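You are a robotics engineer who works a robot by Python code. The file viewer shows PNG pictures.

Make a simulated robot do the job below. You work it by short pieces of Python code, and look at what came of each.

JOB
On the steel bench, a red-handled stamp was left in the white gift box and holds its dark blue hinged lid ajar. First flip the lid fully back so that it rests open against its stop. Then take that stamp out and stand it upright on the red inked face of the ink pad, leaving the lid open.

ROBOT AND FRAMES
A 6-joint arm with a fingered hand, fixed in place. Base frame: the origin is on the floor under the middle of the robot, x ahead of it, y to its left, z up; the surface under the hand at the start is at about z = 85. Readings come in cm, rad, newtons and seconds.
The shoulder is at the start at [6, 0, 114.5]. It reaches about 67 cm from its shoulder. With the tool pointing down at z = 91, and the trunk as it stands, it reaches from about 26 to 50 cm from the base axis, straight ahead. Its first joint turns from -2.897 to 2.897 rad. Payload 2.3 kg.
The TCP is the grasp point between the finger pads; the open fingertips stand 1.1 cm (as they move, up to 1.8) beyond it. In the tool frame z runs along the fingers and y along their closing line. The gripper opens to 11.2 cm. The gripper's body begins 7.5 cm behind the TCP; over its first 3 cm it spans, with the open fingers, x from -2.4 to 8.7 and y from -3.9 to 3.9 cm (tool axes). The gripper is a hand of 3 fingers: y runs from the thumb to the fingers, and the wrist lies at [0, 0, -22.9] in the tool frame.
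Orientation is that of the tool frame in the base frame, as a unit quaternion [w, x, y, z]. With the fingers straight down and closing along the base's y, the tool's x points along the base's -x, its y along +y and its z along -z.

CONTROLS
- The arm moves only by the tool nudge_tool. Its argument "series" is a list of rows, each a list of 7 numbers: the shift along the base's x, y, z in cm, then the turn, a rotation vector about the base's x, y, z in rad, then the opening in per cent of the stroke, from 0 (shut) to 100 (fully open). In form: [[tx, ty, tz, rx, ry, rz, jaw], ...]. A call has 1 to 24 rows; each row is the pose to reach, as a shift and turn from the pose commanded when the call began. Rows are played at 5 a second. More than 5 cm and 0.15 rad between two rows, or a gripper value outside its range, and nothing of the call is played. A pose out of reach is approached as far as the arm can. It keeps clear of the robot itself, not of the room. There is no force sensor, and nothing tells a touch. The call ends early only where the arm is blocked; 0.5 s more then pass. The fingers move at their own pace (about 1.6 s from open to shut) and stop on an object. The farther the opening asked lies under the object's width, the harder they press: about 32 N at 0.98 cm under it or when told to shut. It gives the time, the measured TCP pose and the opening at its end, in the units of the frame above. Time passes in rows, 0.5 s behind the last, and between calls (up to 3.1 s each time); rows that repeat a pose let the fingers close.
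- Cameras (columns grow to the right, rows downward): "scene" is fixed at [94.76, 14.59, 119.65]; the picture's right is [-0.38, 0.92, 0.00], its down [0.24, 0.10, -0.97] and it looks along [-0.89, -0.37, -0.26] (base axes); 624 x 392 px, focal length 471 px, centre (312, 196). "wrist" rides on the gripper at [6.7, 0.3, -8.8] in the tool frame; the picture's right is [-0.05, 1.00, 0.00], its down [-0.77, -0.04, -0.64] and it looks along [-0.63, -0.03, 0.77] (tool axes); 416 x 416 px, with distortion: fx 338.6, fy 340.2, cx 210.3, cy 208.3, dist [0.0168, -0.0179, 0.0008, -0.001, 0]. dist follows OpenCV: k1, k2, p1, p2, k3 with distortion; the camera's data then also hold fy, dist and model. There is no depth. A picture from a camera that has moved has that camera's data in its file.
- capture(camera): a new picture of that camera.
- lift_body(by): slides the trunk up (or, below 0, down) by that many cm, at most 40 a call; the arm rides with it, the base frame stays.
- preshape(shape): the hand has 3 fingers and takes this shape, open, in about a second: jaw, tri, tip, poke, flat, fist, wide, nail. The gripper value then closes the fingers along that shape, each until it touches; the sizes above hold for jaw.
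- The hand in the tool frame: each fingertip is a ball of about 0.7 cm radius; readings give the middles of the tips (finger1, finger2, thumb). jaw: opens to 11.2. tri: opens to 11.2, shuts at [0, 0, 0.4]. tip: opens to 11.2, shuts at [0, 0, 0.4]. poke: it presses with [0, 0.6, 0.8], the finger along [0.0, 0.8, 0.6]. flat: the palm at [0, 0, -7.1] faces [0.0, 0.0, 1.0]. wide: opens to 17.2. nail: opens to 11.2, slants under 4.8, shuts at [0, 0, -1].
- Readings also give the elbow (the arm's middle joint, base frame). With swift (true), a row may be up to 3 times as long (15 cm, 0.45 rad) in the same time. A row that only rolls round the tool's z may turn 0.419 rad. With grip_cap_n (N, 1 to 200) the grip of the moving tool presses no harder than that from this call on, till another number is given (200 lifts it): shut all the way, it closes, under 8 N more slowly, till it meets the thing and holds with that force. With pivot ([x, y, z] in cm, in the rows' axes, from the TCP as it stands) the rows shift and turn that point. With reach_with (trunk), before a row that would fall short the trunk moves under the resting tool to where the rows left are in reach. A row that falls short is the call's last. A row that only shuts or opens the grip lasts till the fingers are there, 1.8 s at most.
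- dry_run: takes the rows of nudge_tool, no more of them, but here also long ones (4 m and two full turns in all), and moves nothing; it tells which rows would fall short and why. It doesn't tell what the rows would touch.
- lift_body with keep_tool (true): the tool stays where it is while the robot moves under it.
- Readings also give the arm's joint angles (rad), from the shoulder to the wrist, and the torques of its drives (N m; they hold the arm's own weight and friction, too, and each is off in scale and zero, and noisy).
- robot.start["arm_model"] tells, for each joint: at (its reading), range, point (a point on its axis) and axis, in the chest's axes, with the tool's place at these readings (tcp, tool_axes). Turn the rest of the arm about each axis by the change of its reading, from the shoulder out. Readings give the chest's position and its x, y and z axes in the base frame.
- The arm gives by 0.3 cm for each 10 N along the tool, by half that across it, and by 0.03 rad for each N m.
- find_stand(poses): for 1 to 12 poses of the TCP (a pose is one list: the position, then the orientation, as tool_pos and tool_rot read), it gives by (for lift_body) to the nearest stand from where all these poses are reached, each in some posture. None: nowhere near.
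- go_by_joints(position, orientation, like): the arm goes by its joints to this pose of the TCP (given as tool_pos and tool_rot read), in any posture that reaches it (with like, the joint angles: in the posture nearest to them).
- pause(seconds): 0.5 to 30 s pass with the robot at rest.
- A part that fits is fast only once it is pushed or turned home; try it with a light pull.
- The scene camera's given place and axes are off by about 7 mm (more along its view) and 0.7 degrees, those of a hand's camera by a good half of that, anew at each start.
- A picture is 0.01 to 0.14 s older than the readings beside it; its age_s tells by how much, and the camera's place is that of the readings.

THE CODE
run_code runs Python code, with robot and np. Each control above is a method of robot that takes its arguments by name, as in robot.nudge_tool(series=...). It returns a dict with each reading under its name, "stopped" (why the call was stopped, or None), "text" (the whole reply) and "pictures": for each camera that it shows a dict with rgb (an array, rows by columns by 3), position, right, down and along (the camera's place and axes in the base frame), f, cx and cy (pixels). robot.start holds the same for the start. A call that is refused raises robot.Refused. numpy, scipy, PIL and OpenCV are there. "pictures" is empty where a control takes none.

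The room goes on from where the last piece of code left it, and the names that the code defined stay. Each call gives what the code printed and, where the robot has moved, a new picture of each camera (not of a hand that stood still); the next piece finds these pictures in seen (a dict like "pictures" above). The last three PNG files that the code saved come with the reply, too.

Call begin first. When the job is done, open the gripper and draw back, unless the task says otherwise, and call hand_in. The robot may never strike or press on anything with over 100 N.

Request:
begin()

```text
The code runs in /workdir/runs/start0.
time_s: 0.0
tool_pos: [29.09, -19.32, 111.94]
tool_rot: [0.001, 0.0, 1.0, 0.0]
gripper_width: 11.18
shape: jaw
fingertips: [[0.97, 6.18, 0.49], [-1.04, 6.25, 0.48], [0.05, -6.28, 0.41]]
joint angles: [0.698, 0.267, 0.0, 1.499, -0.494, 1.646, -2.765]
joint torques: [-0.37, -5.45, -0.01, -1.73, 0.06, 0.02, -0.09]
elbow: [12.63, -5.68, 136.1]
trunk travel left (down, up): [-50.0, 9.0]
chest position: [-0.02, 0.14, 114.51]
chest axes: [[1.0, 0.0002, 0.0007], [-0.0002, 1.0, -0.0006], [-0.0007, 0.0006, 1.0]]
at 0 s; pictures: scene, wrist
```

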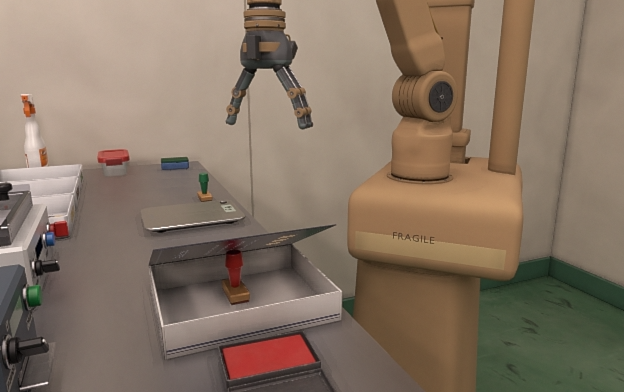

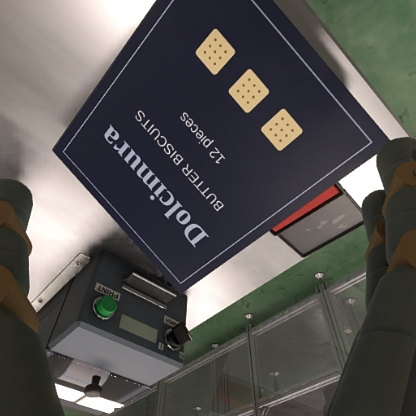

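```python
from PIL import Image
import cv2
s=robot.start
print(s.keys())
for k,v in s['pictures'].items():
    print(k,{a:b for a,b in v.items() if a!='rgb'})
print(s['arm_model'])
im=s['pictures']['scene']['rgb']
Image.fromarray(im[180:392,100:400]).resize((1500,1060),Image.LANCZOS).save('a.png')
Image.fromarray(s['pictures']['wrist']['rgb']).resize((1040,1040),Image.LANCZOS).save('b.png')
```

```text
dict_keys(['stopped', 'text', 'time_s', 'tool_pos', 'tool_rot', 'gripper_width', 'shape', 'fingertips', 'joint angles', 'joint torques', 'elbow', 'trunk travel left (down, up)', 'chest position', 'chest axes', 'pictures', 'arm_model'])
scene {'position': array([ 94.76,  14.59, 119.65]), 'right': array([-0.3804,  0.9248,  0.    ]), 'down': array([ 0.2392,  0.0984, -0.966 ]), 'along': array([-0.8934, -0.3675, -0.2586]), 'f': 470.7, 'cx': 312.0, 'cy': 196.0, 'age_s': 0.029}
wrist {'position': array([ 22.3 , -19.08, 120.62]), 'right': array([4.650e-02, 9.989e-01, 4.000e-04]), 'down': array([ 0.7701, -0.0361,  0.6368]), 'along': array([ 0.6361, -0.0294, -0.7711]), 'f': 338.6, 'cx': 210.3, 'cy': 208.3, 'fy': 340.2, 'dist': array([ 0.0168, -0.0179,  0.0008, -0.001 ,  0.    ]), 'model': 'radial', 'age_s': 0.048}
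{'at': [0.69866, 0.26634, 0.0, 1.49889, -0.49463, 1.64654, -2.76425], 'range': [[-2.86234, 2.86234], [-1.46608, 2.05949], [0.0, 0.0], [0.03491, 2.56563], [-2.86234, 2.86234], [-2.86234, 2.86234], [-3.00197, 3.00197]], 'point': [[6.07, -0.06, -14.12], [6.08, -0.07, 0.01], [7.46, -1.23, 6.63], [12.92, -5.81, 21.28], [18.44, -10.45, 22.91], [29.23, -19.51, 20.13], [29.22, -19.51, 13.13]], 'axis': [[-0.0007, 0.0006, -1.0], [0.6432, 0.7657, 0.0], [0.0, 0.0, 0.0], [0.6432, 0.7657, 0.0], [0.7512, -0.631, -0.1941], [0.8049, 0.3193, -0.5002], [-0.0004, 0.0007, -1.0]], 'slides': [False, False, False, False, False, False, False], 'tcp': [29.22, -19.5, -2.75], 'tool_axes': [[-1.0, 0.0001, 0.0004], [0.0001, 1.0, 0.0007], [-0.0004, 0.0007, -1.0]]}
at 0 s; pictures: a.png, b.png
```

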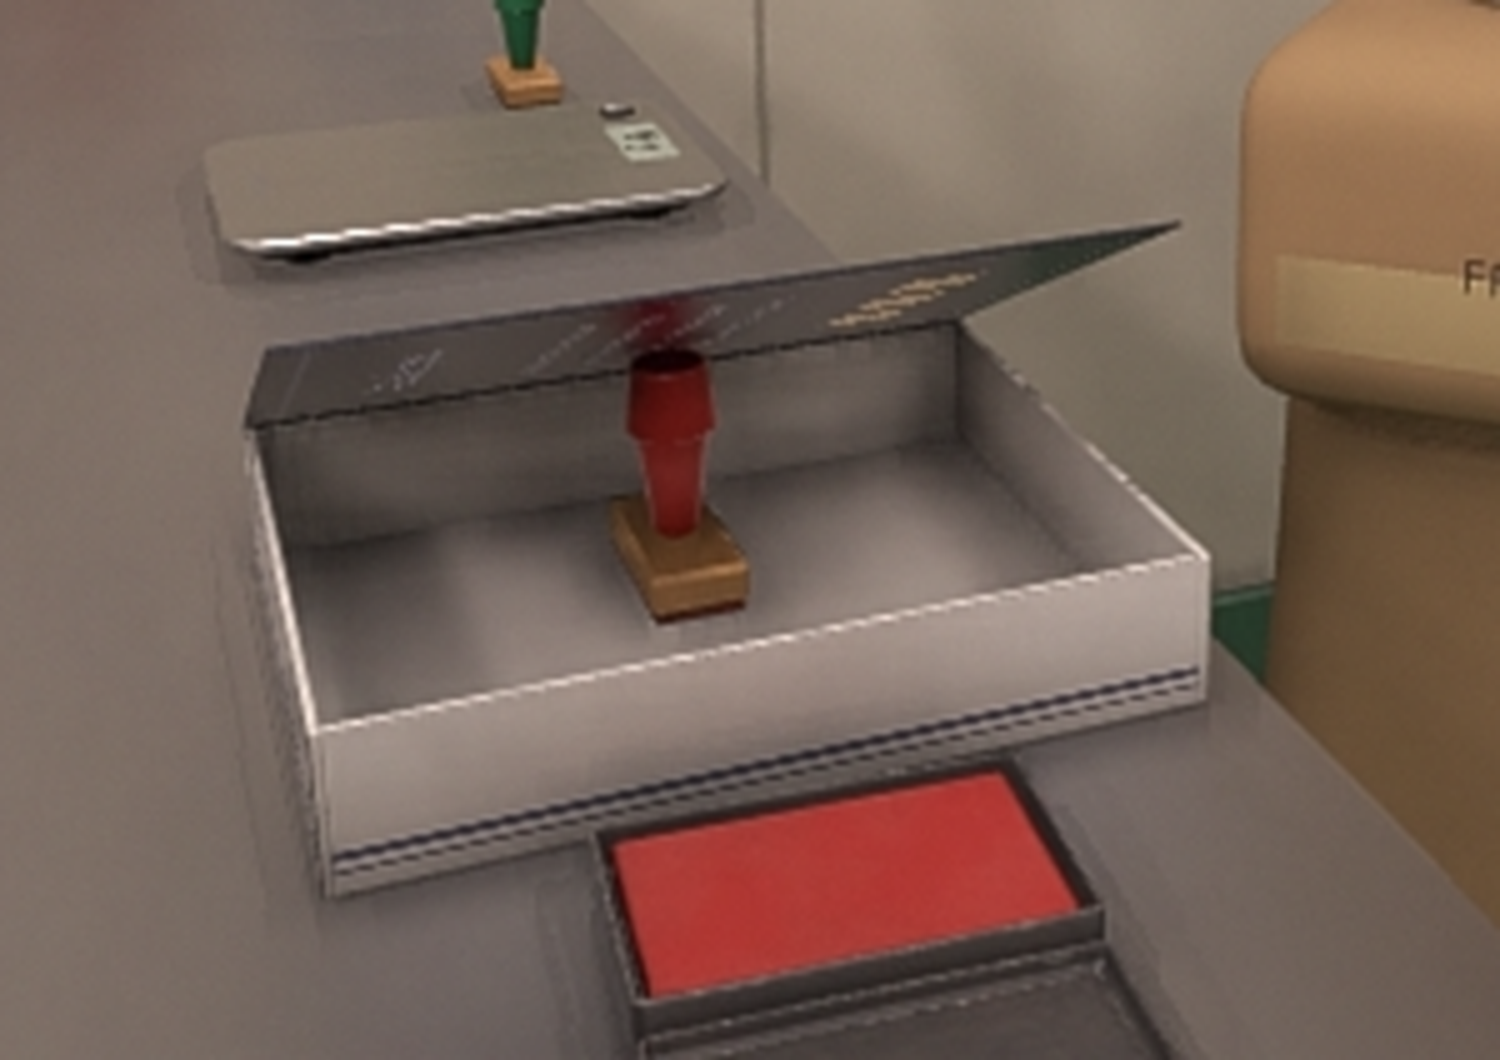

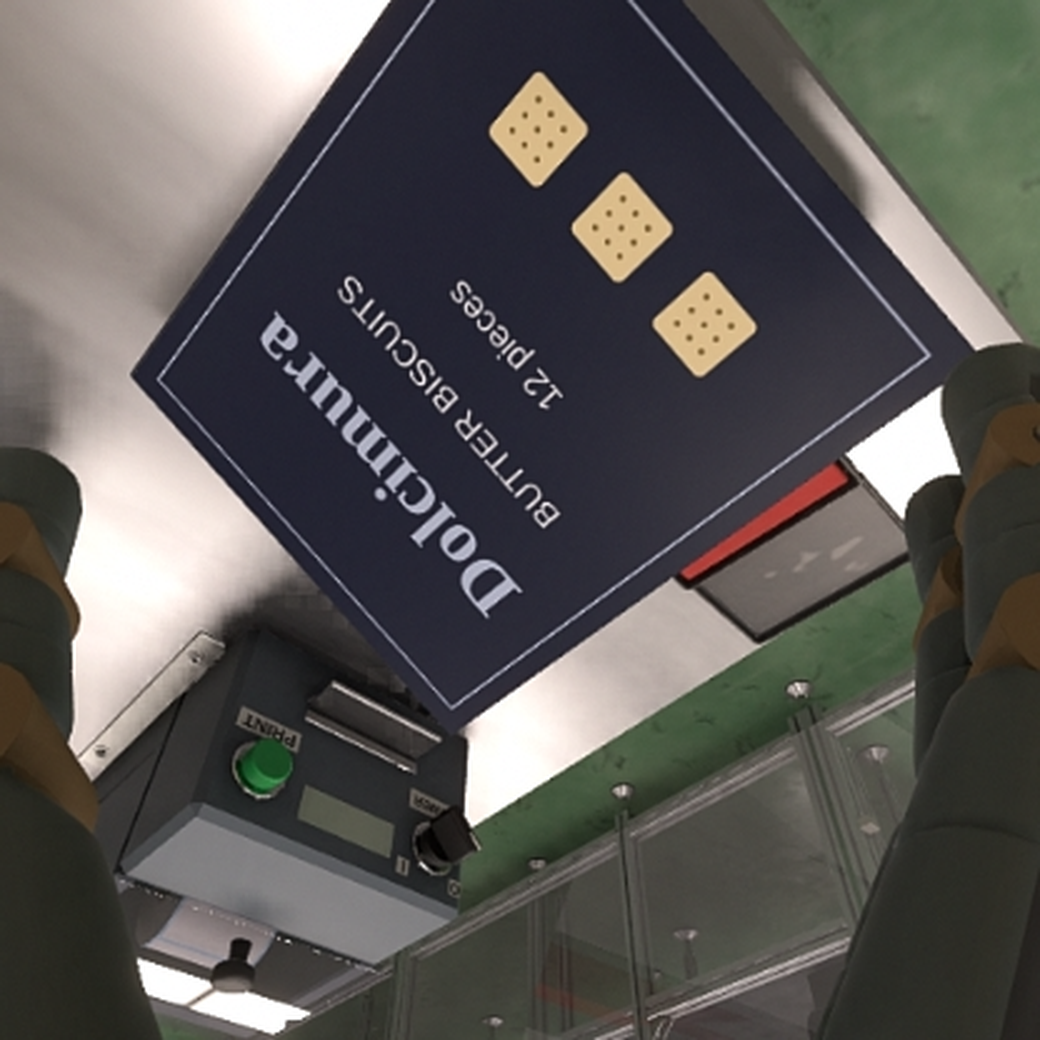

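```python
from scipy.spatial.transform import Rotation as R
np.set_printoptions(precision=2,suppress=True)
def ray(p,u,v):
    if 'dist' in p:
        K=np.array([[p['f'],0,p['cx']],[0,p['fy'],p['cy']],[0,0,1]])
        x,y=cv2.undistortPoints(np.array([[[u,v]]],float),K,np.array(p['dist']))[0,0]
    else:
        x,y=(u-p['cx'])/p['f'],(v-p['cy'])/p['f']
    d=p['along']+x*p['right']+y*p['down']
    return np.array(p['position']),d/np.linalg.norm(d)
def onz(p,u,v,z):
    o,d=ray(p,u,v); return o+d*(z-o[2])/d[2]
def tri(*obs):
    A=np.zeros((3,3));b=np.zeros(3);rs=[]
    for p,u,v in obs:
        o,d=ray(p,u,v);M=np.eye(3)-np.outer(d,d);A+=M;b+=M@o;rs.append((o,M))
    X=np.linalg.solve(A,b)
    return X,[round(float(np.linalg.norm(M@(X-o))),2) for o,M in rs]
def proj(p,X):
    X=np.array(X,float)-p['position']
    x,y,z=X@p['right'],X@p['down'],X@p['along']
    x/=z;y/=z
    if 'dist' in p:
        k1,k2,p1,p2,k3=p['dist'];r2=x*x+y*y;f=1+k1*r2+k2*r2*r2
        x,y=x*f+2*p1*x*y+p2*(r2+2*x*x),y*f+p1*(r2+2*y*y)+2*p2*x*y
    return np.array([p['cx']+p['f']*x,p['cy']+p.get('fy',p['f'])*y])
S0=s['pictures']['scene'];W0=s['pictures']['wrist']
def sc(x,y): return (100+x/5-.5,180+y/5-.5)
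def wr(x,y): return (x/2.5-.5,y/2.5-.5)
for n,pt in dict(nl=(330,897),nr=(1205,697)).items(): print(n,onz(S0,*sc(*pt),85))
for n,pt in dict(nl=(317,733),nr=(1208,553),fr=(958,322),fl=(250,428)).items(): print(n,[onz(S0,*sc(*pt),z) for z in (89,90)])
for n,pt in dict(a=(612,845),b=(1003,770),c=(1078,908),d=(648,995)).items(): print('pad',n,[onz(S0,*sc(*pt),z) for z in (86,)])
for n,pt in dict(a=(660,622),b=(745,608)).items(): print('stamp',n,[onz(S0,*sc(*pt),z) for z in (85.2,)])
for a in [(250,428),(268,348),(1182,222),(958,322)]:
    for b in [(131,374),(457,730),(980,350)]:
        print(a,b,tri((S0,*sc(*a)),(W0,*wr(*b))))
```

```text
nl [ 54.31 -21.72  85.  ]
nr [36.83 -4.8  85.  ]
nl [array([ 53.54, -22.34,  89.  ]), array([ 54.89, -21.13,  90.  ])]
nr [array([35.79, -5.13, 89.  ]), array([37.71, -4.49, 90.  ])]
fr [array([ 21.58, -19.64,  89.  ]), array([ 23.97, -18.52,  90.  ])]
fl [array([ 39.11, -36.87,  89.  ]), array([ 40.93, -35.19,  90.  ])]
pad a [array([ 51.01, -15.59,  86.  ])]
pad b [array([44.12, -7.94, 86.  ])]
pad c [array([49.02, -3.82, 86.  ])]
pad d [array([ 55.77, -11.57,  86.  ])]
stamp a [array([ 39.25, -21.52,  85.2 ])]
stamp b [array([ 37.48, -19.57,  85.2 ])]
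(250, 428) (131, 374) (array([ 39.46, -36.52,  89.18]), [0.03, 0.03])
(250, 428) (457, 730) (array([ 53.6 , -23.6 ,  97.03]), [0.12, 0.12])
(250, 428) (980, 350) (array([ 44.13, -14.99,  96.9 ]), [12.67, 12.67])
(268, 348) (131, 374) (array([ 38.56, -35.78,  91.44]), [0.52, 0.52])
(268, 348) (457, 730) (array([ 52.25, -23.66,  98.36]), [0.26, 0.26])
(268, 348) (980, 350) (array([ 42.92, -15.74,  98.43]), [12.34, 12.34])
(1182, 222) (131, 374) (array([ 28.58, -17.81, 101.49]), [10.46, 10.46])
(1182, 222) (457, 730) (array([ 39.05, -13.62, 103.2 ]), [9.08, 9.08])
(1182, 222) (980, 350) (array([34.7 , -6.48, 98.52]), [0.03, 0.03])
(958, 322) (131, 374) (array([ 31.31, -22.65,  97.09]), [8.41, 8.41])
(958, 322) (457, 730) (array([ 43.2 , -16.3 , 100.62]), [7.02, 7.02])
(958, 322) (980, 350) (array([36.91, -8.82, 96.82]), [3.39, 3.39])
at 0 s; pictures: none, as the robot has not moved
```

```python
st=dict(s)
def q2R(q): return R.from_quat([q[1],q[2],q[3],q[0]])
def R2q(r):
    q=r.as_quat(); return [q[3],q[0],q[1],q[2]]
def cur(): return np.array(st['tool_pos'],float),q2R(st['tool_rot'])
def upd(r,show=True):
    st.update({k:v for k,v in r.items() if k!='pictures'})
    if show: print('t',r['time_s'],'stop',r['stopped'],'pos',r['tool_pos'],'rot',r['tool_rot'],'w',r['gripper_width'],'\n q',r['joint angles'],'tq',r['joint torques'],'elbow',r['elbow'])
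    return r
def ori(az,tilt=0,tilt_az=45):
    # az: azimuth of tool x (deg); tilt: wrist leans toward tilt_az
    a=np.radians(az);x=np.array([np.cos(a),np.sin(a),0]);z=np.array([0,0,-1.]);y=np.cross(z,x)
    r=R.from_matrix(np.c_[x,y,z]);t=np.radians(tilt_az)
    return R.from_rotvec(np.radians(tilt)*np.array([-np.sin(t),np.cos(t),0]))*r
JAW=[100.]
def interp(wps,step=2.5,astep=0.12):
    p,r=cur();j=JAW[0];out=[]
    for w in wps:
        p1=np.array(w[0],float);r1=w[1] if w[1] is not None else r;j1=w[2] if len(w)>2 else j
        rv=(r1*r.inv()).as_rotvec()
        n=int(max(1,np.ceil(np.linalg.norm(p1-p)/step),np.ceil(np.linalg.norm(rv)/astep)))
        for i in range(1,n+1): out.append((p+(p1-p)*i/n,R.from_rotvec(rv*i/n)*r,j+(j1-j)*i/n))
        p,r,j=p1,r1,j1
    return out
def rows(ps):
    p,r=cur()
    return [[*map(float,a-p),*map(float,(b*r.inv()).as_rotvec()),float(c)] for a,b,c in ps]
def go(wps,step=2.5,astep=0.12,**kw):
    ps=interp(wps,step,astep)
    while ps:
        ch,ps=ps[:24],ps[24:]
        r=upd(robot.nudge_tool(series=rows(ch),**kw));JAW[0]=ch[-1][2]
        e=np.linalg.norm(cur()[0]-ch[-1][0]);ea=(cur()[1]*ch[-1][1].inv()).magnitude()
        if r['stopped'] or e>0.6 or ea>0.04:
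            print('OFF',e,ea,r['text']);return r
    return r
def dry(wps):
    r=robot.dry_run(series=rows([(np.array(w[0],float),w[1],100) for w in wps]));print(r['text']);return r
def cap(c): return robot.capture(camera=c)['pictures'][c]
def save(p,name,box=None,k=2.5):
    im=p['rgb']
    if box: im=im[box[1]:box[3],box[0]:box[2]]
    Image.fromarray(im).resize((int(im.shape[1]*k),int(im.shape[0]*k)),Image.LANCZOS).save(name)
dry([((30,-18,116),ori(135))])
dry([((30,-18,116),ori(135)),((40,-12,112),ori(90)),((43,-10,106),ori(45))])
```

```text
every row is in reach
fingertips at the last pose, as now bent (base frame): [[33.7, -13.0, 115.3], [35.1, -14.4, 115.3], [25.6, -22.6, 115.4]]
every row is in reach
fingertips at the last pose, as now bent (base frame): [[48.1, -13.8, 105.3], [46.7, -15.2, 105.3], [38.6, -5.7, 105.4]]
at 0 s; pictures: scene, wrist
```

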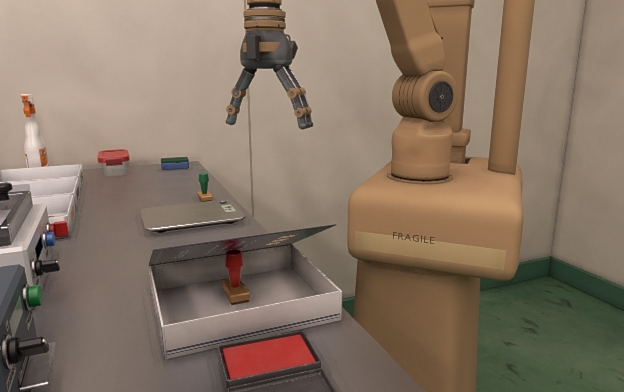

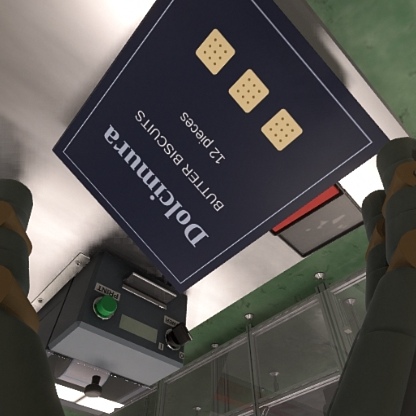

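```python
go([((26,-14,116),ori(135))],step=3,astep=.14)
W1=cap('wrist');save(W1,'a.png')
go([((40,-10,114),ori(90))],step=3,astep=.14)
W2=cap('wrist');save(W2,'b.png')
go([((46,-7,110),ori(45))],step=3,astep=.14)
W3=cap('wrist');save(W3,'c.png')
```

```text
t 1.7 stop None pos [25.93, -14.01, 115.78] rot [-0.001, 0.383, 0.924, 0.0] w 11.18 
 q [0.613, 0.01, 0.0, 1.642, -0.564, 1.799, -1.958] tq [0.04, -4.24, -0.04, -1.52, 0.02, -0.07, -0.1] elbow [8.63, -1.93, 137.3]
t 3.9 stop None pos [40.13, -10.26, 113.74] rot [0.002, 0.707, 0.707, -0.002] w 11.18 
 q [0.293, 0.565, 0.0, 0.935, -0.668, 2.007, -0.96] tq [-0.18, -6.99, 0.11, -1.71, 0.08, 0.04, -0.11] elbow [20.11, -4.23, 132.24]
t 5.8 stop None pos [45.81, -6.9, 110.38] rot [-0.003, 0.918, 0.398, 0.006] w 11.18 
 q [0.18, 0.976, 0.0, 0.333, -0.829, 2.304, -0.265] tq [-0.05, -8.61, 0.13, -1.36, 0.12, -0.06, -0.11] elbow [26.26, -3.84, 124.79]
at 6 s; pictures: scene, wrist, a.png, b.png, c.png
```

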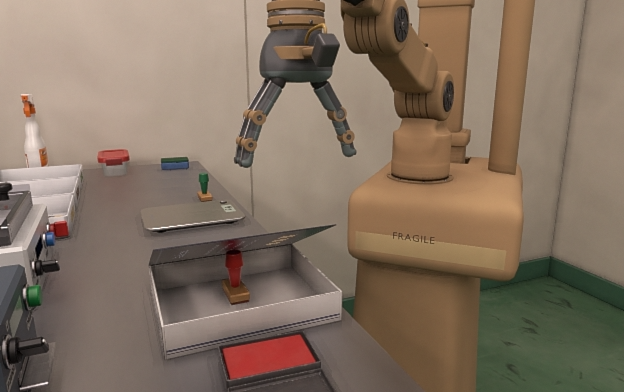

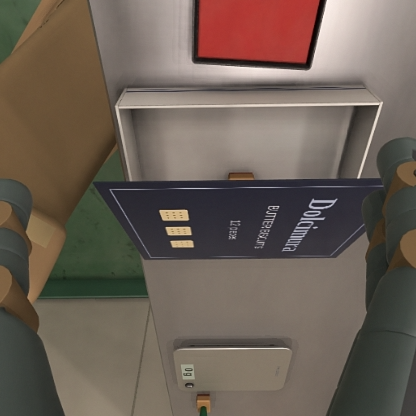

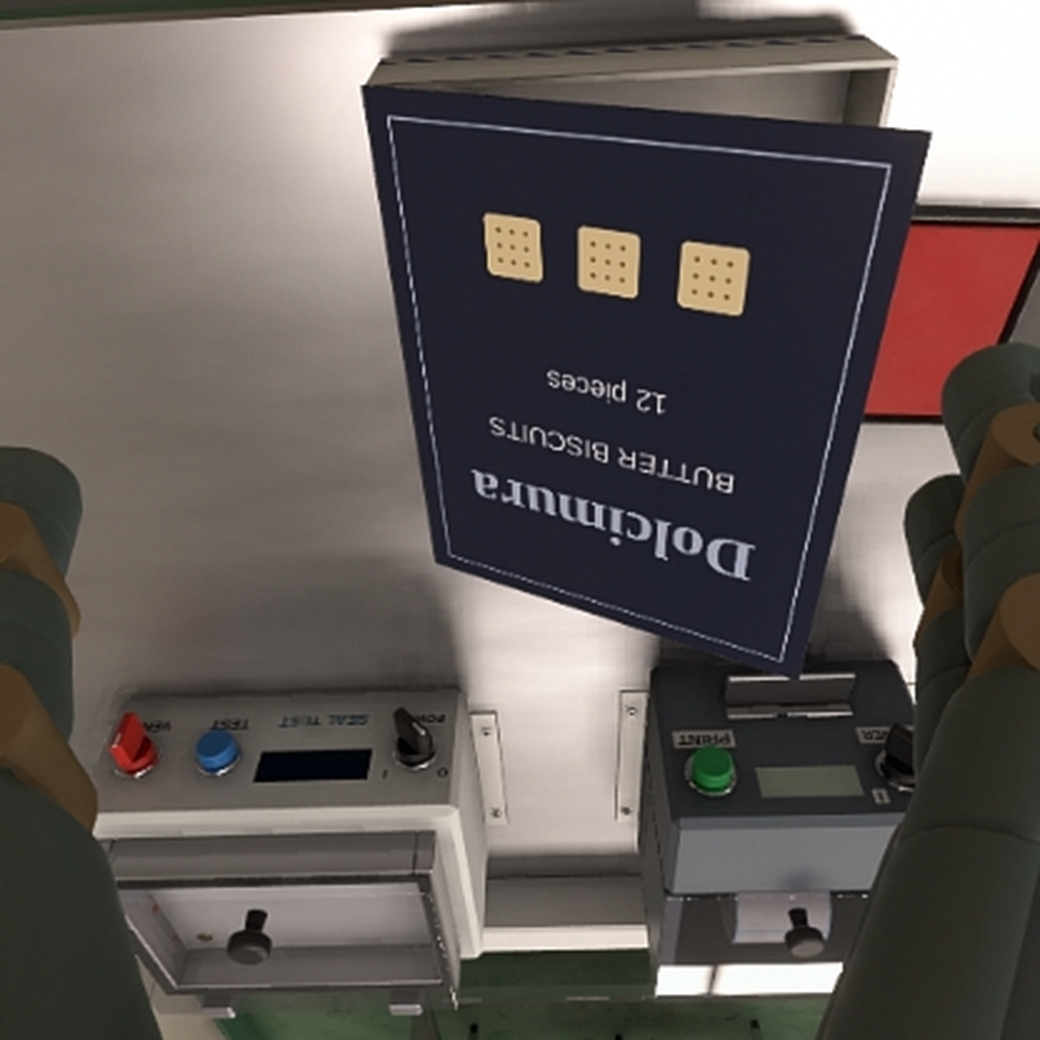

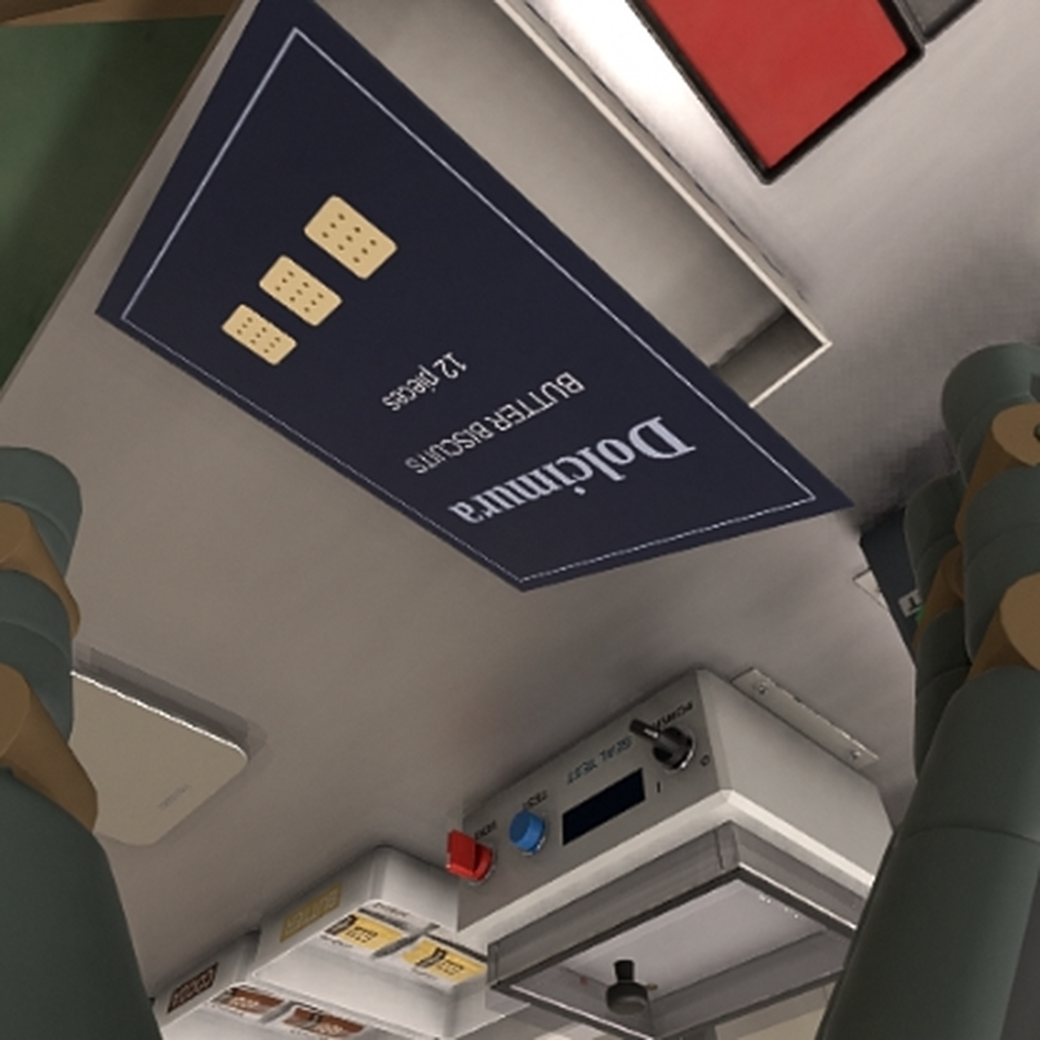

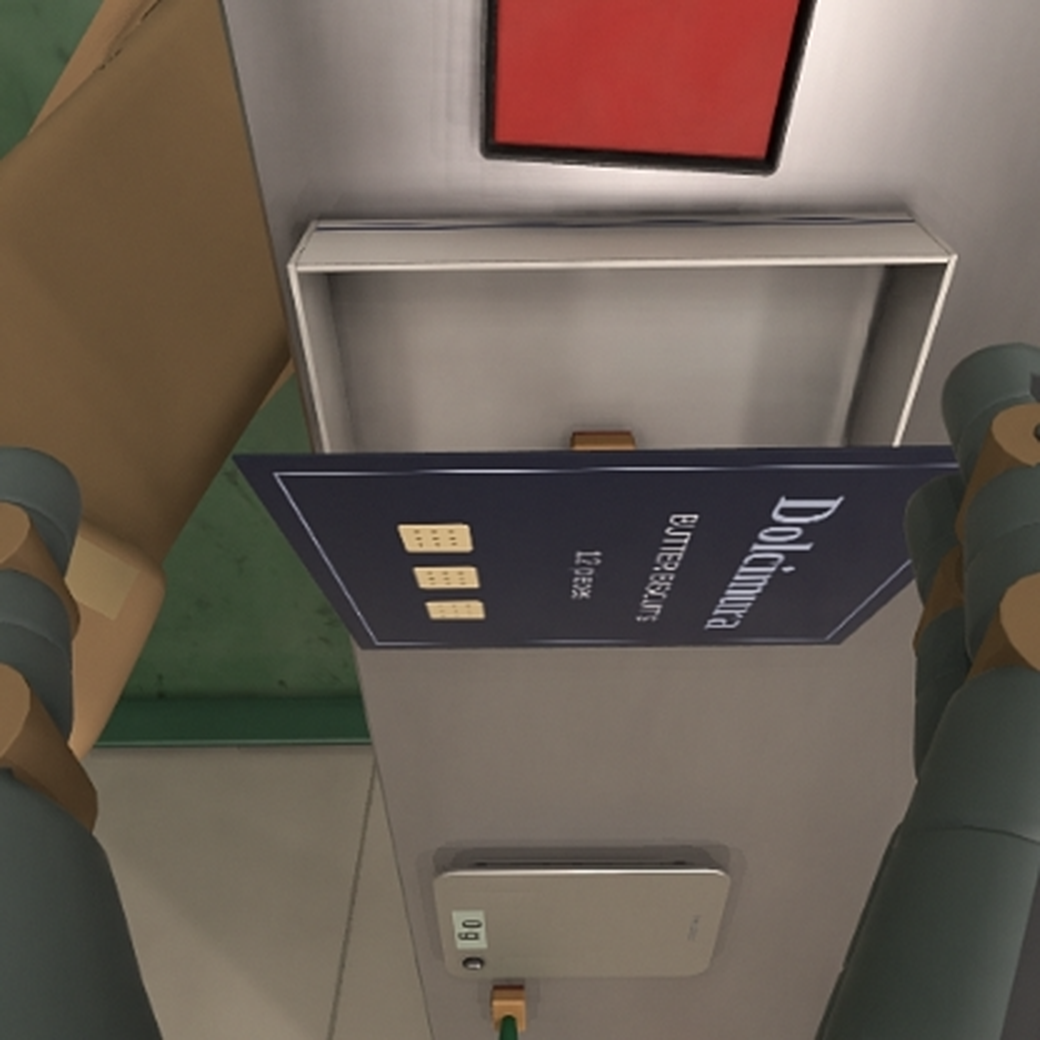

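```python
P={}
P['hR']=tri((W1,*wr(362,86)),(W2,*wr(96,314)),(W3,*wr(361,648)))
P['hL']=tri((W0,*wr(131,374)),(W1,*wr(438,562)),(W2,*wr(523,591)),(W3,*wr(838,645)))
P['eR']=tri((W1,*wr(932,132)),(W3,*wr(233,454)),(S0,*sc(1182,222)))
P['eL']=tri((W0,*wr(457,730)),(W1,*wr(801,678)),(W2,*wr(855,507)))
P['nR']=tri((W1,*wr(897,58)),(W3,*wr(289,265)),(S0,*sc(1208,553)))
P['nL']=tri((W2,*wr(831,345)),(W3,*wr(956,256)),(S0,*sc(317,733)))
P['nRb']=tri((W1,*wr(866,37)),(W3,*wr(313,221)),(S0,*sc(1205,697)))
P['nLb']=tri((W3,*wr(913,213)),(S0,*sc(330,897)))
P['padA']=tri((W2,*wr(768,167)),(W3,*wr(768,160)),(S0,*sc(612,845)))
P['padB']=tri((W3,*wr(496,144)),(S0,*sc(1003,770)))
P['padD']=tri((W2,*wr(908,47)),(W0,*wr(690,582)),(S0,*sc(648,995)))
P['padC']=tri((W1,*wr(1038,228)),(W0,*wr(850,478)),(S0,*sc(1078,908)))
for k,v in P.items():print(k,v)
```

```text
hR (array([ 21.86, -18.72,  89.76]), [0.25, 0.08, 0.24])
hL (array([ 38.92, -35.85,  89.79]), [0.29, 0.07, 0.2, 0.15])
eR (array([34.68, -6.21, 98.59]), [0.11, 0.34, 0.23])
eL (array([ 51.54, -23.32,  98.68]), [0.06, 0.08, 0.04])
nR (array([36.11, -4.78, 89.28]), [0.09, 0.33, 0.24])
nL (array([ 53.23, -22.31,  88.68]), [0.1, 0.19, 0.29])
nRb (array([36.27, -4.73, 84.86]), [0.11, 0.36, 0.28])
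nLb (array([ 53.27, -22.39,  84.07]), [0.23, 0.23])
padA (array([ 50.31, -15.69,  85.43]), [0.24, 0.11, 0.35])
padB (array([43.6, -7.9, 85.7]), [0.25, 0.25])
padD (array([ 55.39, -11.42,  85.82]), [0.54, 0.3, 0.33])
padC (array([48.72, -3.89, 85.81]), [0.14, 0.15, 0.05])
at 6 s; pictures: none, as the robot has not moved
```

```python
az=np.radians(44.8);F=np.array([np.cos(az),np.sin(az),0]);Hd=np.array([np.sin(az),-np.cos(az),0]);Z=np.array([0,0,1.])
HR=np.array([21.95,-18.75,89.6]);L=19.95
def edge(al,s_): 
    a=np.radians(al);return HR+s_*Hd+L*(np.cos(a)*F+np.sin(a)*Z)
def cage(al,th,s_=6,ye=0,ze=-2.5):
    r=ori(134.8,th,44.8);return (edge(al,s_)-r.apply([0,ye,ze]),r)
for s_ in (4,6,8):
  for th in (35,45):
    print('----',s_,th)
    dry([((40,-8,110),ori(90)),((38,-8,108),ori(134.8,20,44.8)),cage(27,th,s_,ze=4),cage(27,th,s_),cage(45,min(th,35),s_),cage(65,20,s_),cage(90,0,s_),cage(115,-20,s_)])
```

```text
---- 4 35
every row is in reach
fingertips at the last pose, as now bent (base frame): [[22.9, -22.0, 107.0], [24.3, -23.4, 107.0], [15.2, -30.9, 102.8]]
---- 4 45
would fall short: row 3 (row 3: joint 5 at its end (1 is at the shoulder); short by 0.6 cm and 0.035 rad; another posture of the arm reaches the last pose; with reach_with the robot looks for a place from which the rows are in reach)
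fingertips at the last pose, as now bent (base frame): [[22.9, -22.0, 107.0], [24.3, -23.4, 107.0], [15.2, -30.9, 102.8]]
---- 6 35
every row is in reach
fingertips at the last pose, as now bent (base frame): [[24.3, -23.4, 107.0], [25.7, -24.8, 107.0], [16.6, -32.4, 102.8]]
---- 6 45
would fall short: row 3 (row 3: joint 5 at its end (1 is at the shoulder); short by 1.8 cm and 0.105 rad; another posture of the arm reaches the last pose; with reach_with the robot looks for a place from which the rows are in reach)
fingertips at the last pose, as now bent (base frame): [[24.3, -23.4, 107.0], [25.7, -24.8, 107.0], [16.6, -32.4, 102.8]]
---- 8 35
would fall short: row 3 (row 3: the arm is stretched; short by 1.1 cm and 0.035 rad; another posture of the arm reaches the last pose; with reach_with the robot looks for a place from which the rows are in reach)
fingertips at the last pose, as now bent (base frame): [[25.7, -24.8, 107.0], [27.1, -26.2, 107.0], [18.0, -33.8, 102.8]]
---- 8 45
would fall short: row 3, 4 (row 3: joint 5 at its end (1 is at the shoulder); short by 2.9 cm and 0.192 rad; another posture of the arm reaches the last pose; with reach_with the robot looks for a place from which the rows are in reach)
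fingertips at the last pose, as now bent (base frame): [[25.7, -24.8, 107.0], [27.1, -26.2, 107.0], [18.0, -33.8, 102.8]]
at 6 s; pictures: scene, wrist
```

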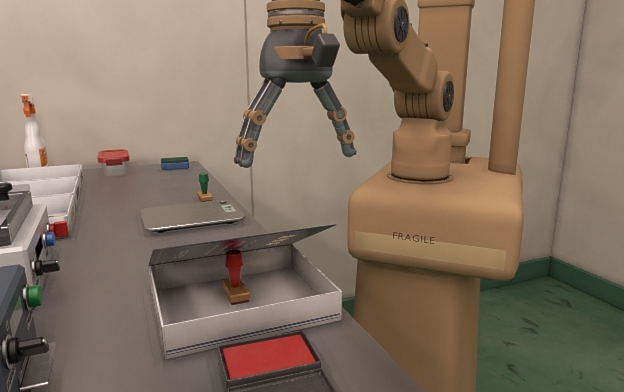

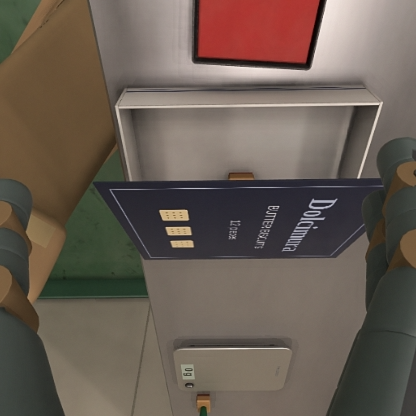

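```python
S_=5
go([((40,-8,110),ori(90),80),((38,-8,108),ori(134.8,20,44.8),55),(*cage(27,35,S_,ye=0.7,ze=3.5),55)],step=2.5,astep=.13)
print(st['fingertips'])
W4=cap('wrist');save(W4,'a.png')
S4=cap('scene');save(S4,'b.png',(130,80,430,392),4)
print(proj(W4,edge(27,0))*2.5,proj(W4,edge(27,S_))*2.5,proj(W4,edge(27,24))*2.5)
```

```text
t 9.7 stop None pos [38.88, -8.7, 102.08] rot [-0.115, 0.371, 0.88, -0.275] w 6.11 
 q [-0.009, 1.025, 0.0, 0.824, -1.168, 2.164, -1.497] tq [-0.14, -8.99, 0.08, -1.24, -0.09, -0.02, -0.06] elbow [26.95, 0.08, 123.75]
[[0.97, 3.71, 0.49], [-0.97, 3.63, 0.47], [0.09, -3.91, 0.41]]
[576.96  12.15] [580.96 365.34] [587.07 919.76]
at 10 s; pictures: scene, wrist, a.png, b.png
```

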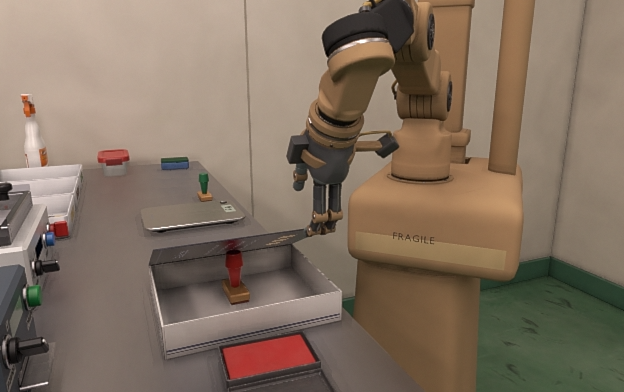

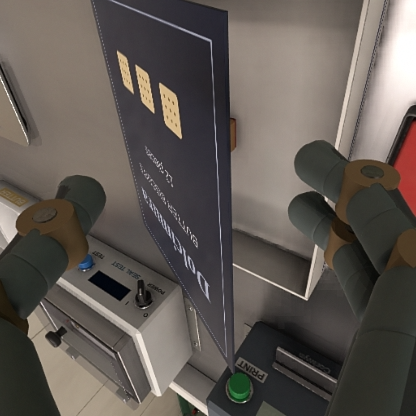

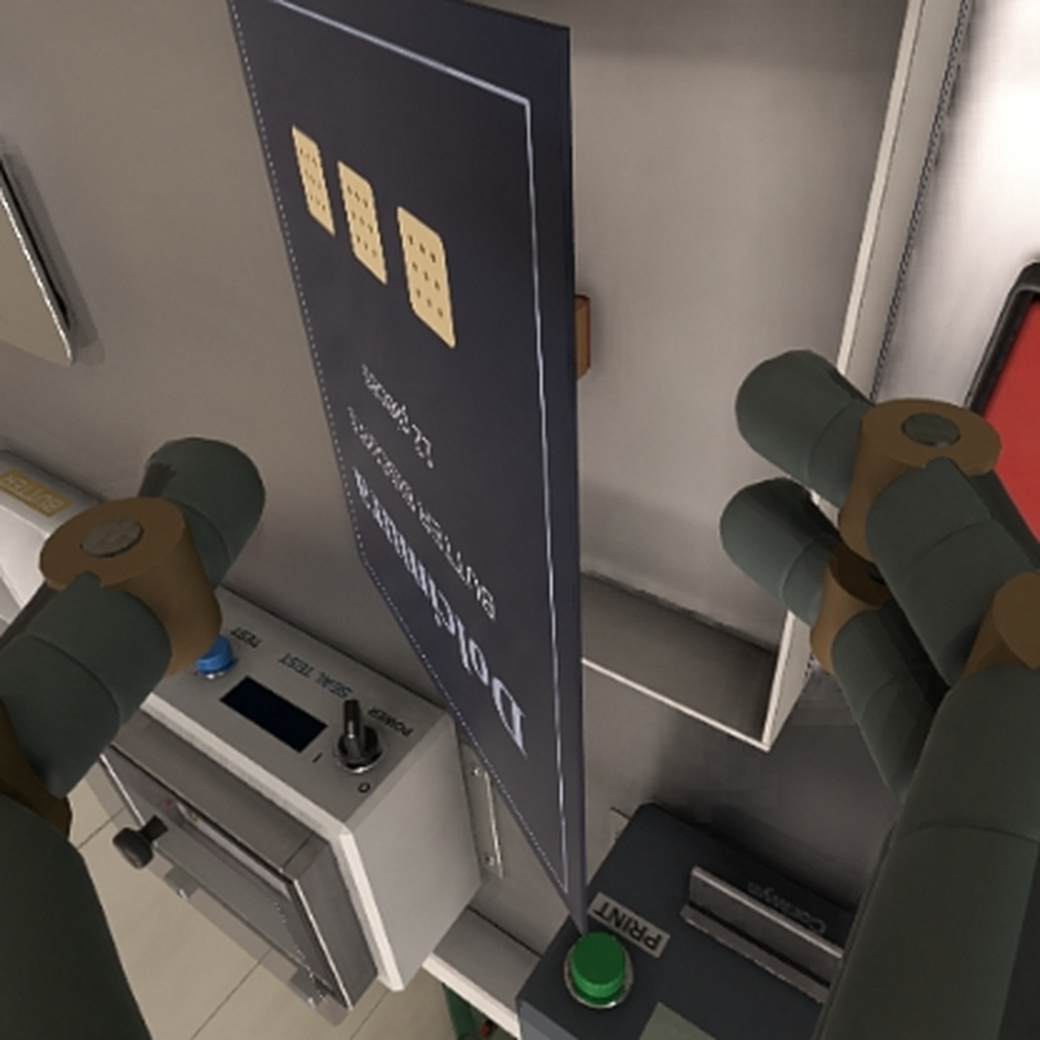

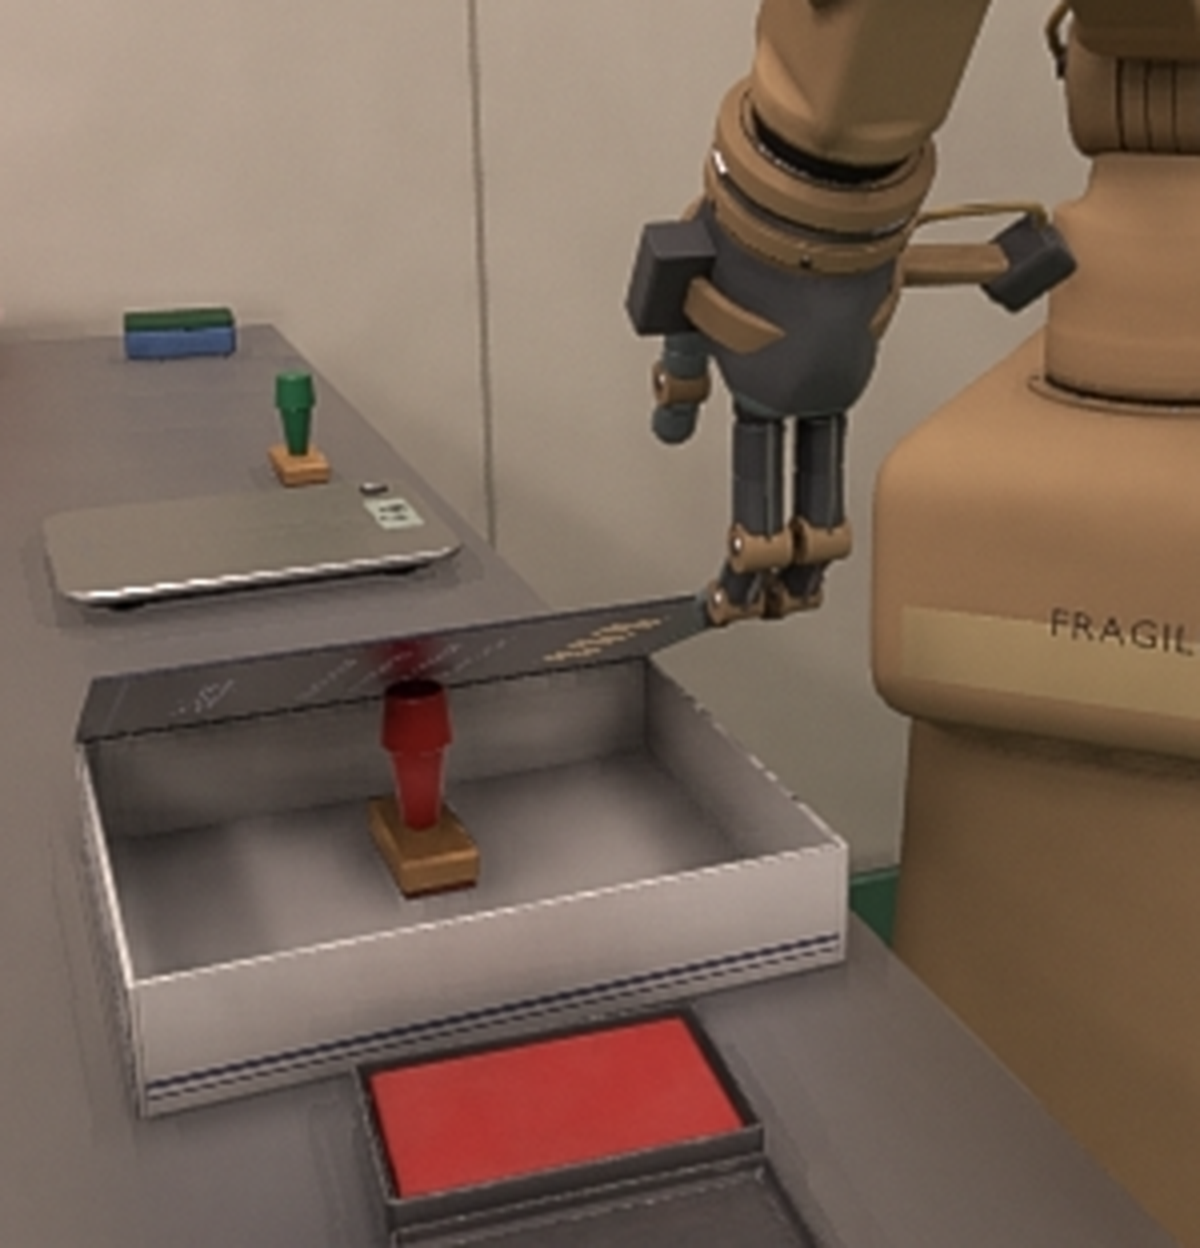

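```python
go([(*cage(27,35,S_,ye=1.0,ze=-2.2),55)],step=1.2)
p,r=cage(27,35,S_,ye=1.3,ze=-2.2)
go([(p,r,30),(p,r,30)],step=1.2)
print(st['fingertips'])
save(cap('wrist'),'a.png')
```

```text
t 11.0 stop None pos [36.75, -11.28, 97.28] rot [-0.114, 0.366, 0.881, -0.279] w 6.11 
 q [0.052, 0.976, 0.0, 1.162, -0.983, 1.749, -1.218] tq [-0.09, -8.64, 0.03, -1.24, -0.1, 0.12, -0.07] elbow [26.73, -0.64, 124.76]
t 11.8 stop None pos [36.4, -11.46, 97.58] rot [-0.113, 0.367, 0.881, -0.277] w 3.73 
 q [0.056, 0.953, 0.0, 1.192, -0.979, 1.738, -1.213] tq [-0.32, -7.75, 0.06, -1.57, -0.16, 0.2, -0.11] elbow [26.47, -1.08, 125.32]
[[0.96, 2.5, 0.46], [-1.01, 2.51, 0.43], [-0.04, -2.53, 0.28]]
at 12 s; pictures: scene, wrist, a.png
```

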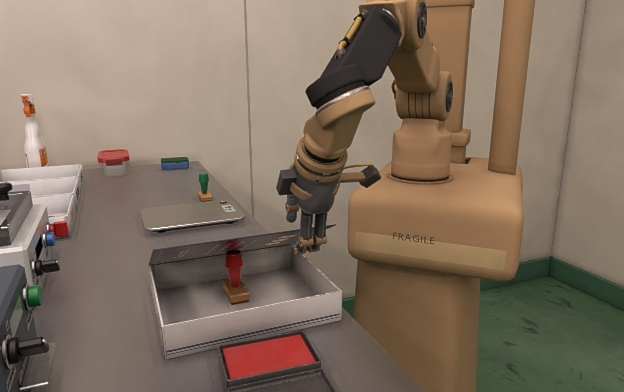

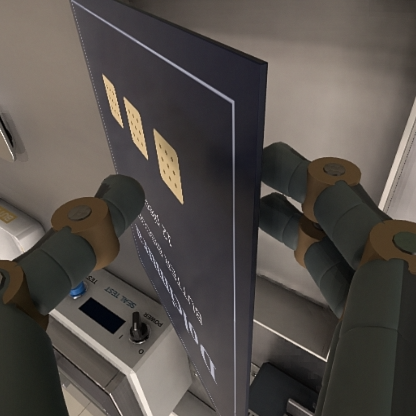

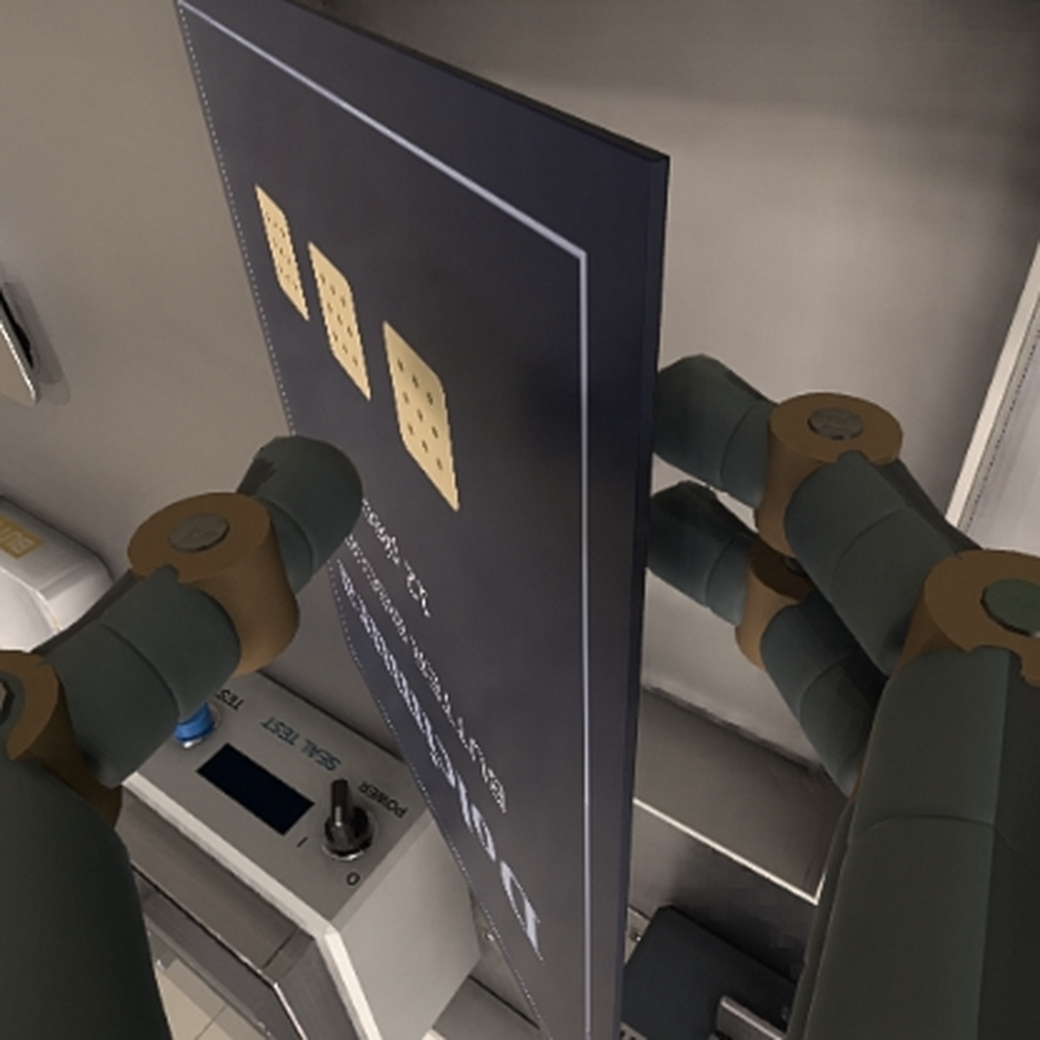

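```python
def th_of(b): return float(np.interp(b,[27,45,65,90,120,150],[35,31,20,0,-27,-45]))
def arc(b,rad=17.3,s_=None):
    a=np.radians(b);return (HR+(S_ if s_ is None else s_)*Hd+rad*(np.cos(a)*F+np.sin(a)*Z),ori(134.8,th_of(b),44.8))
go([(*arc(b),30) for b in np.arange(29.5,66,2.5)])
save(cap('wrist'),'a.png')
```

```text
t 15.3 stop None pos [30.83, -17.25, 105.31] rot [-0.07, 0.376, 0.909, -0.166] w 3.32 
 q [0.36, 0.449, 0.0, 1.602, -0.78, 1.503, -1.45] tq [-0.59, -6.87, 0.12, -1.63, -0.19, 0.14, -0.13] elbow [17.86, -4.56, 133.68]
at 15 s; pictures: scene, wrist, a.png
```

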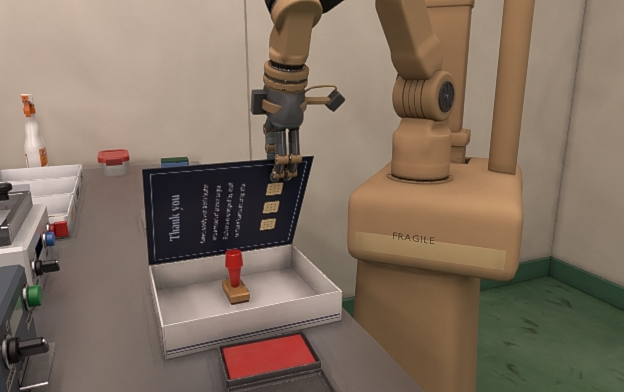

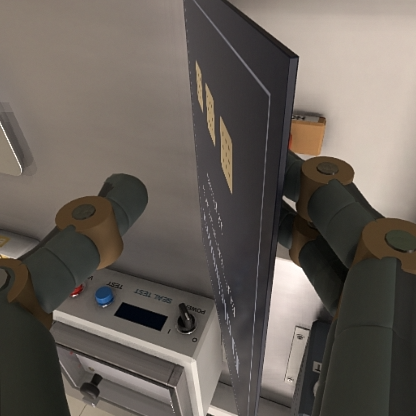

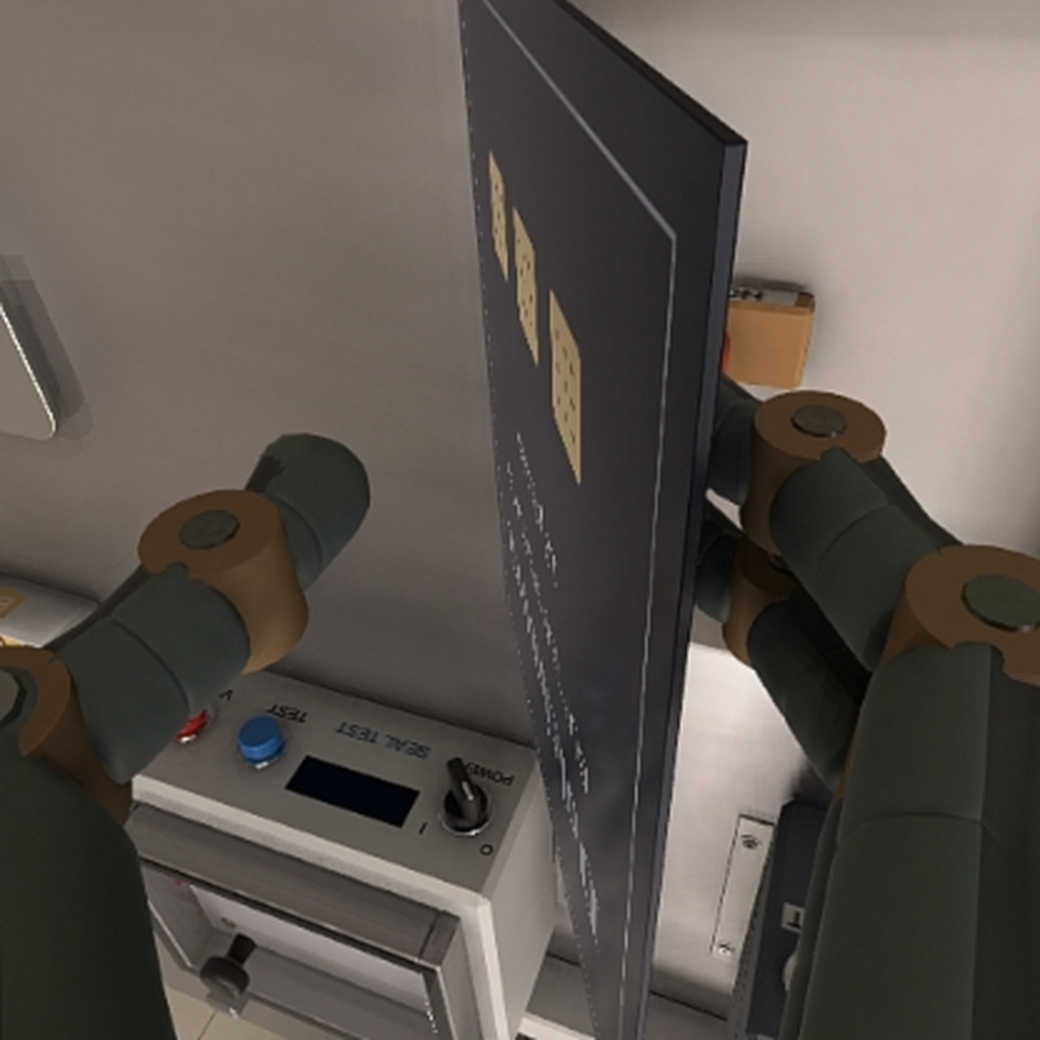

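```python
go([(*arc(b),22) for b in np.arange(67,98,2.5)])
robot.pause(seconds=1)
save(cap('wrist'),'a.png')
```

```text
t 18.4 stop None pos [23.86, -23.44, 106.67] rot [0.021, 0.381, 0.923, 0.053] w 2.45 
 q [1.004, 0.302, 0.0, 1.695, -0.276, 1.388, -2.232] tq [0.11, -5.14, 0.08, -1.83, 0.15, 0.16, -0.1] elbow [11.31, -8.14, 135.74]
at 19 s; pictures: scene, wrist, a.png
```

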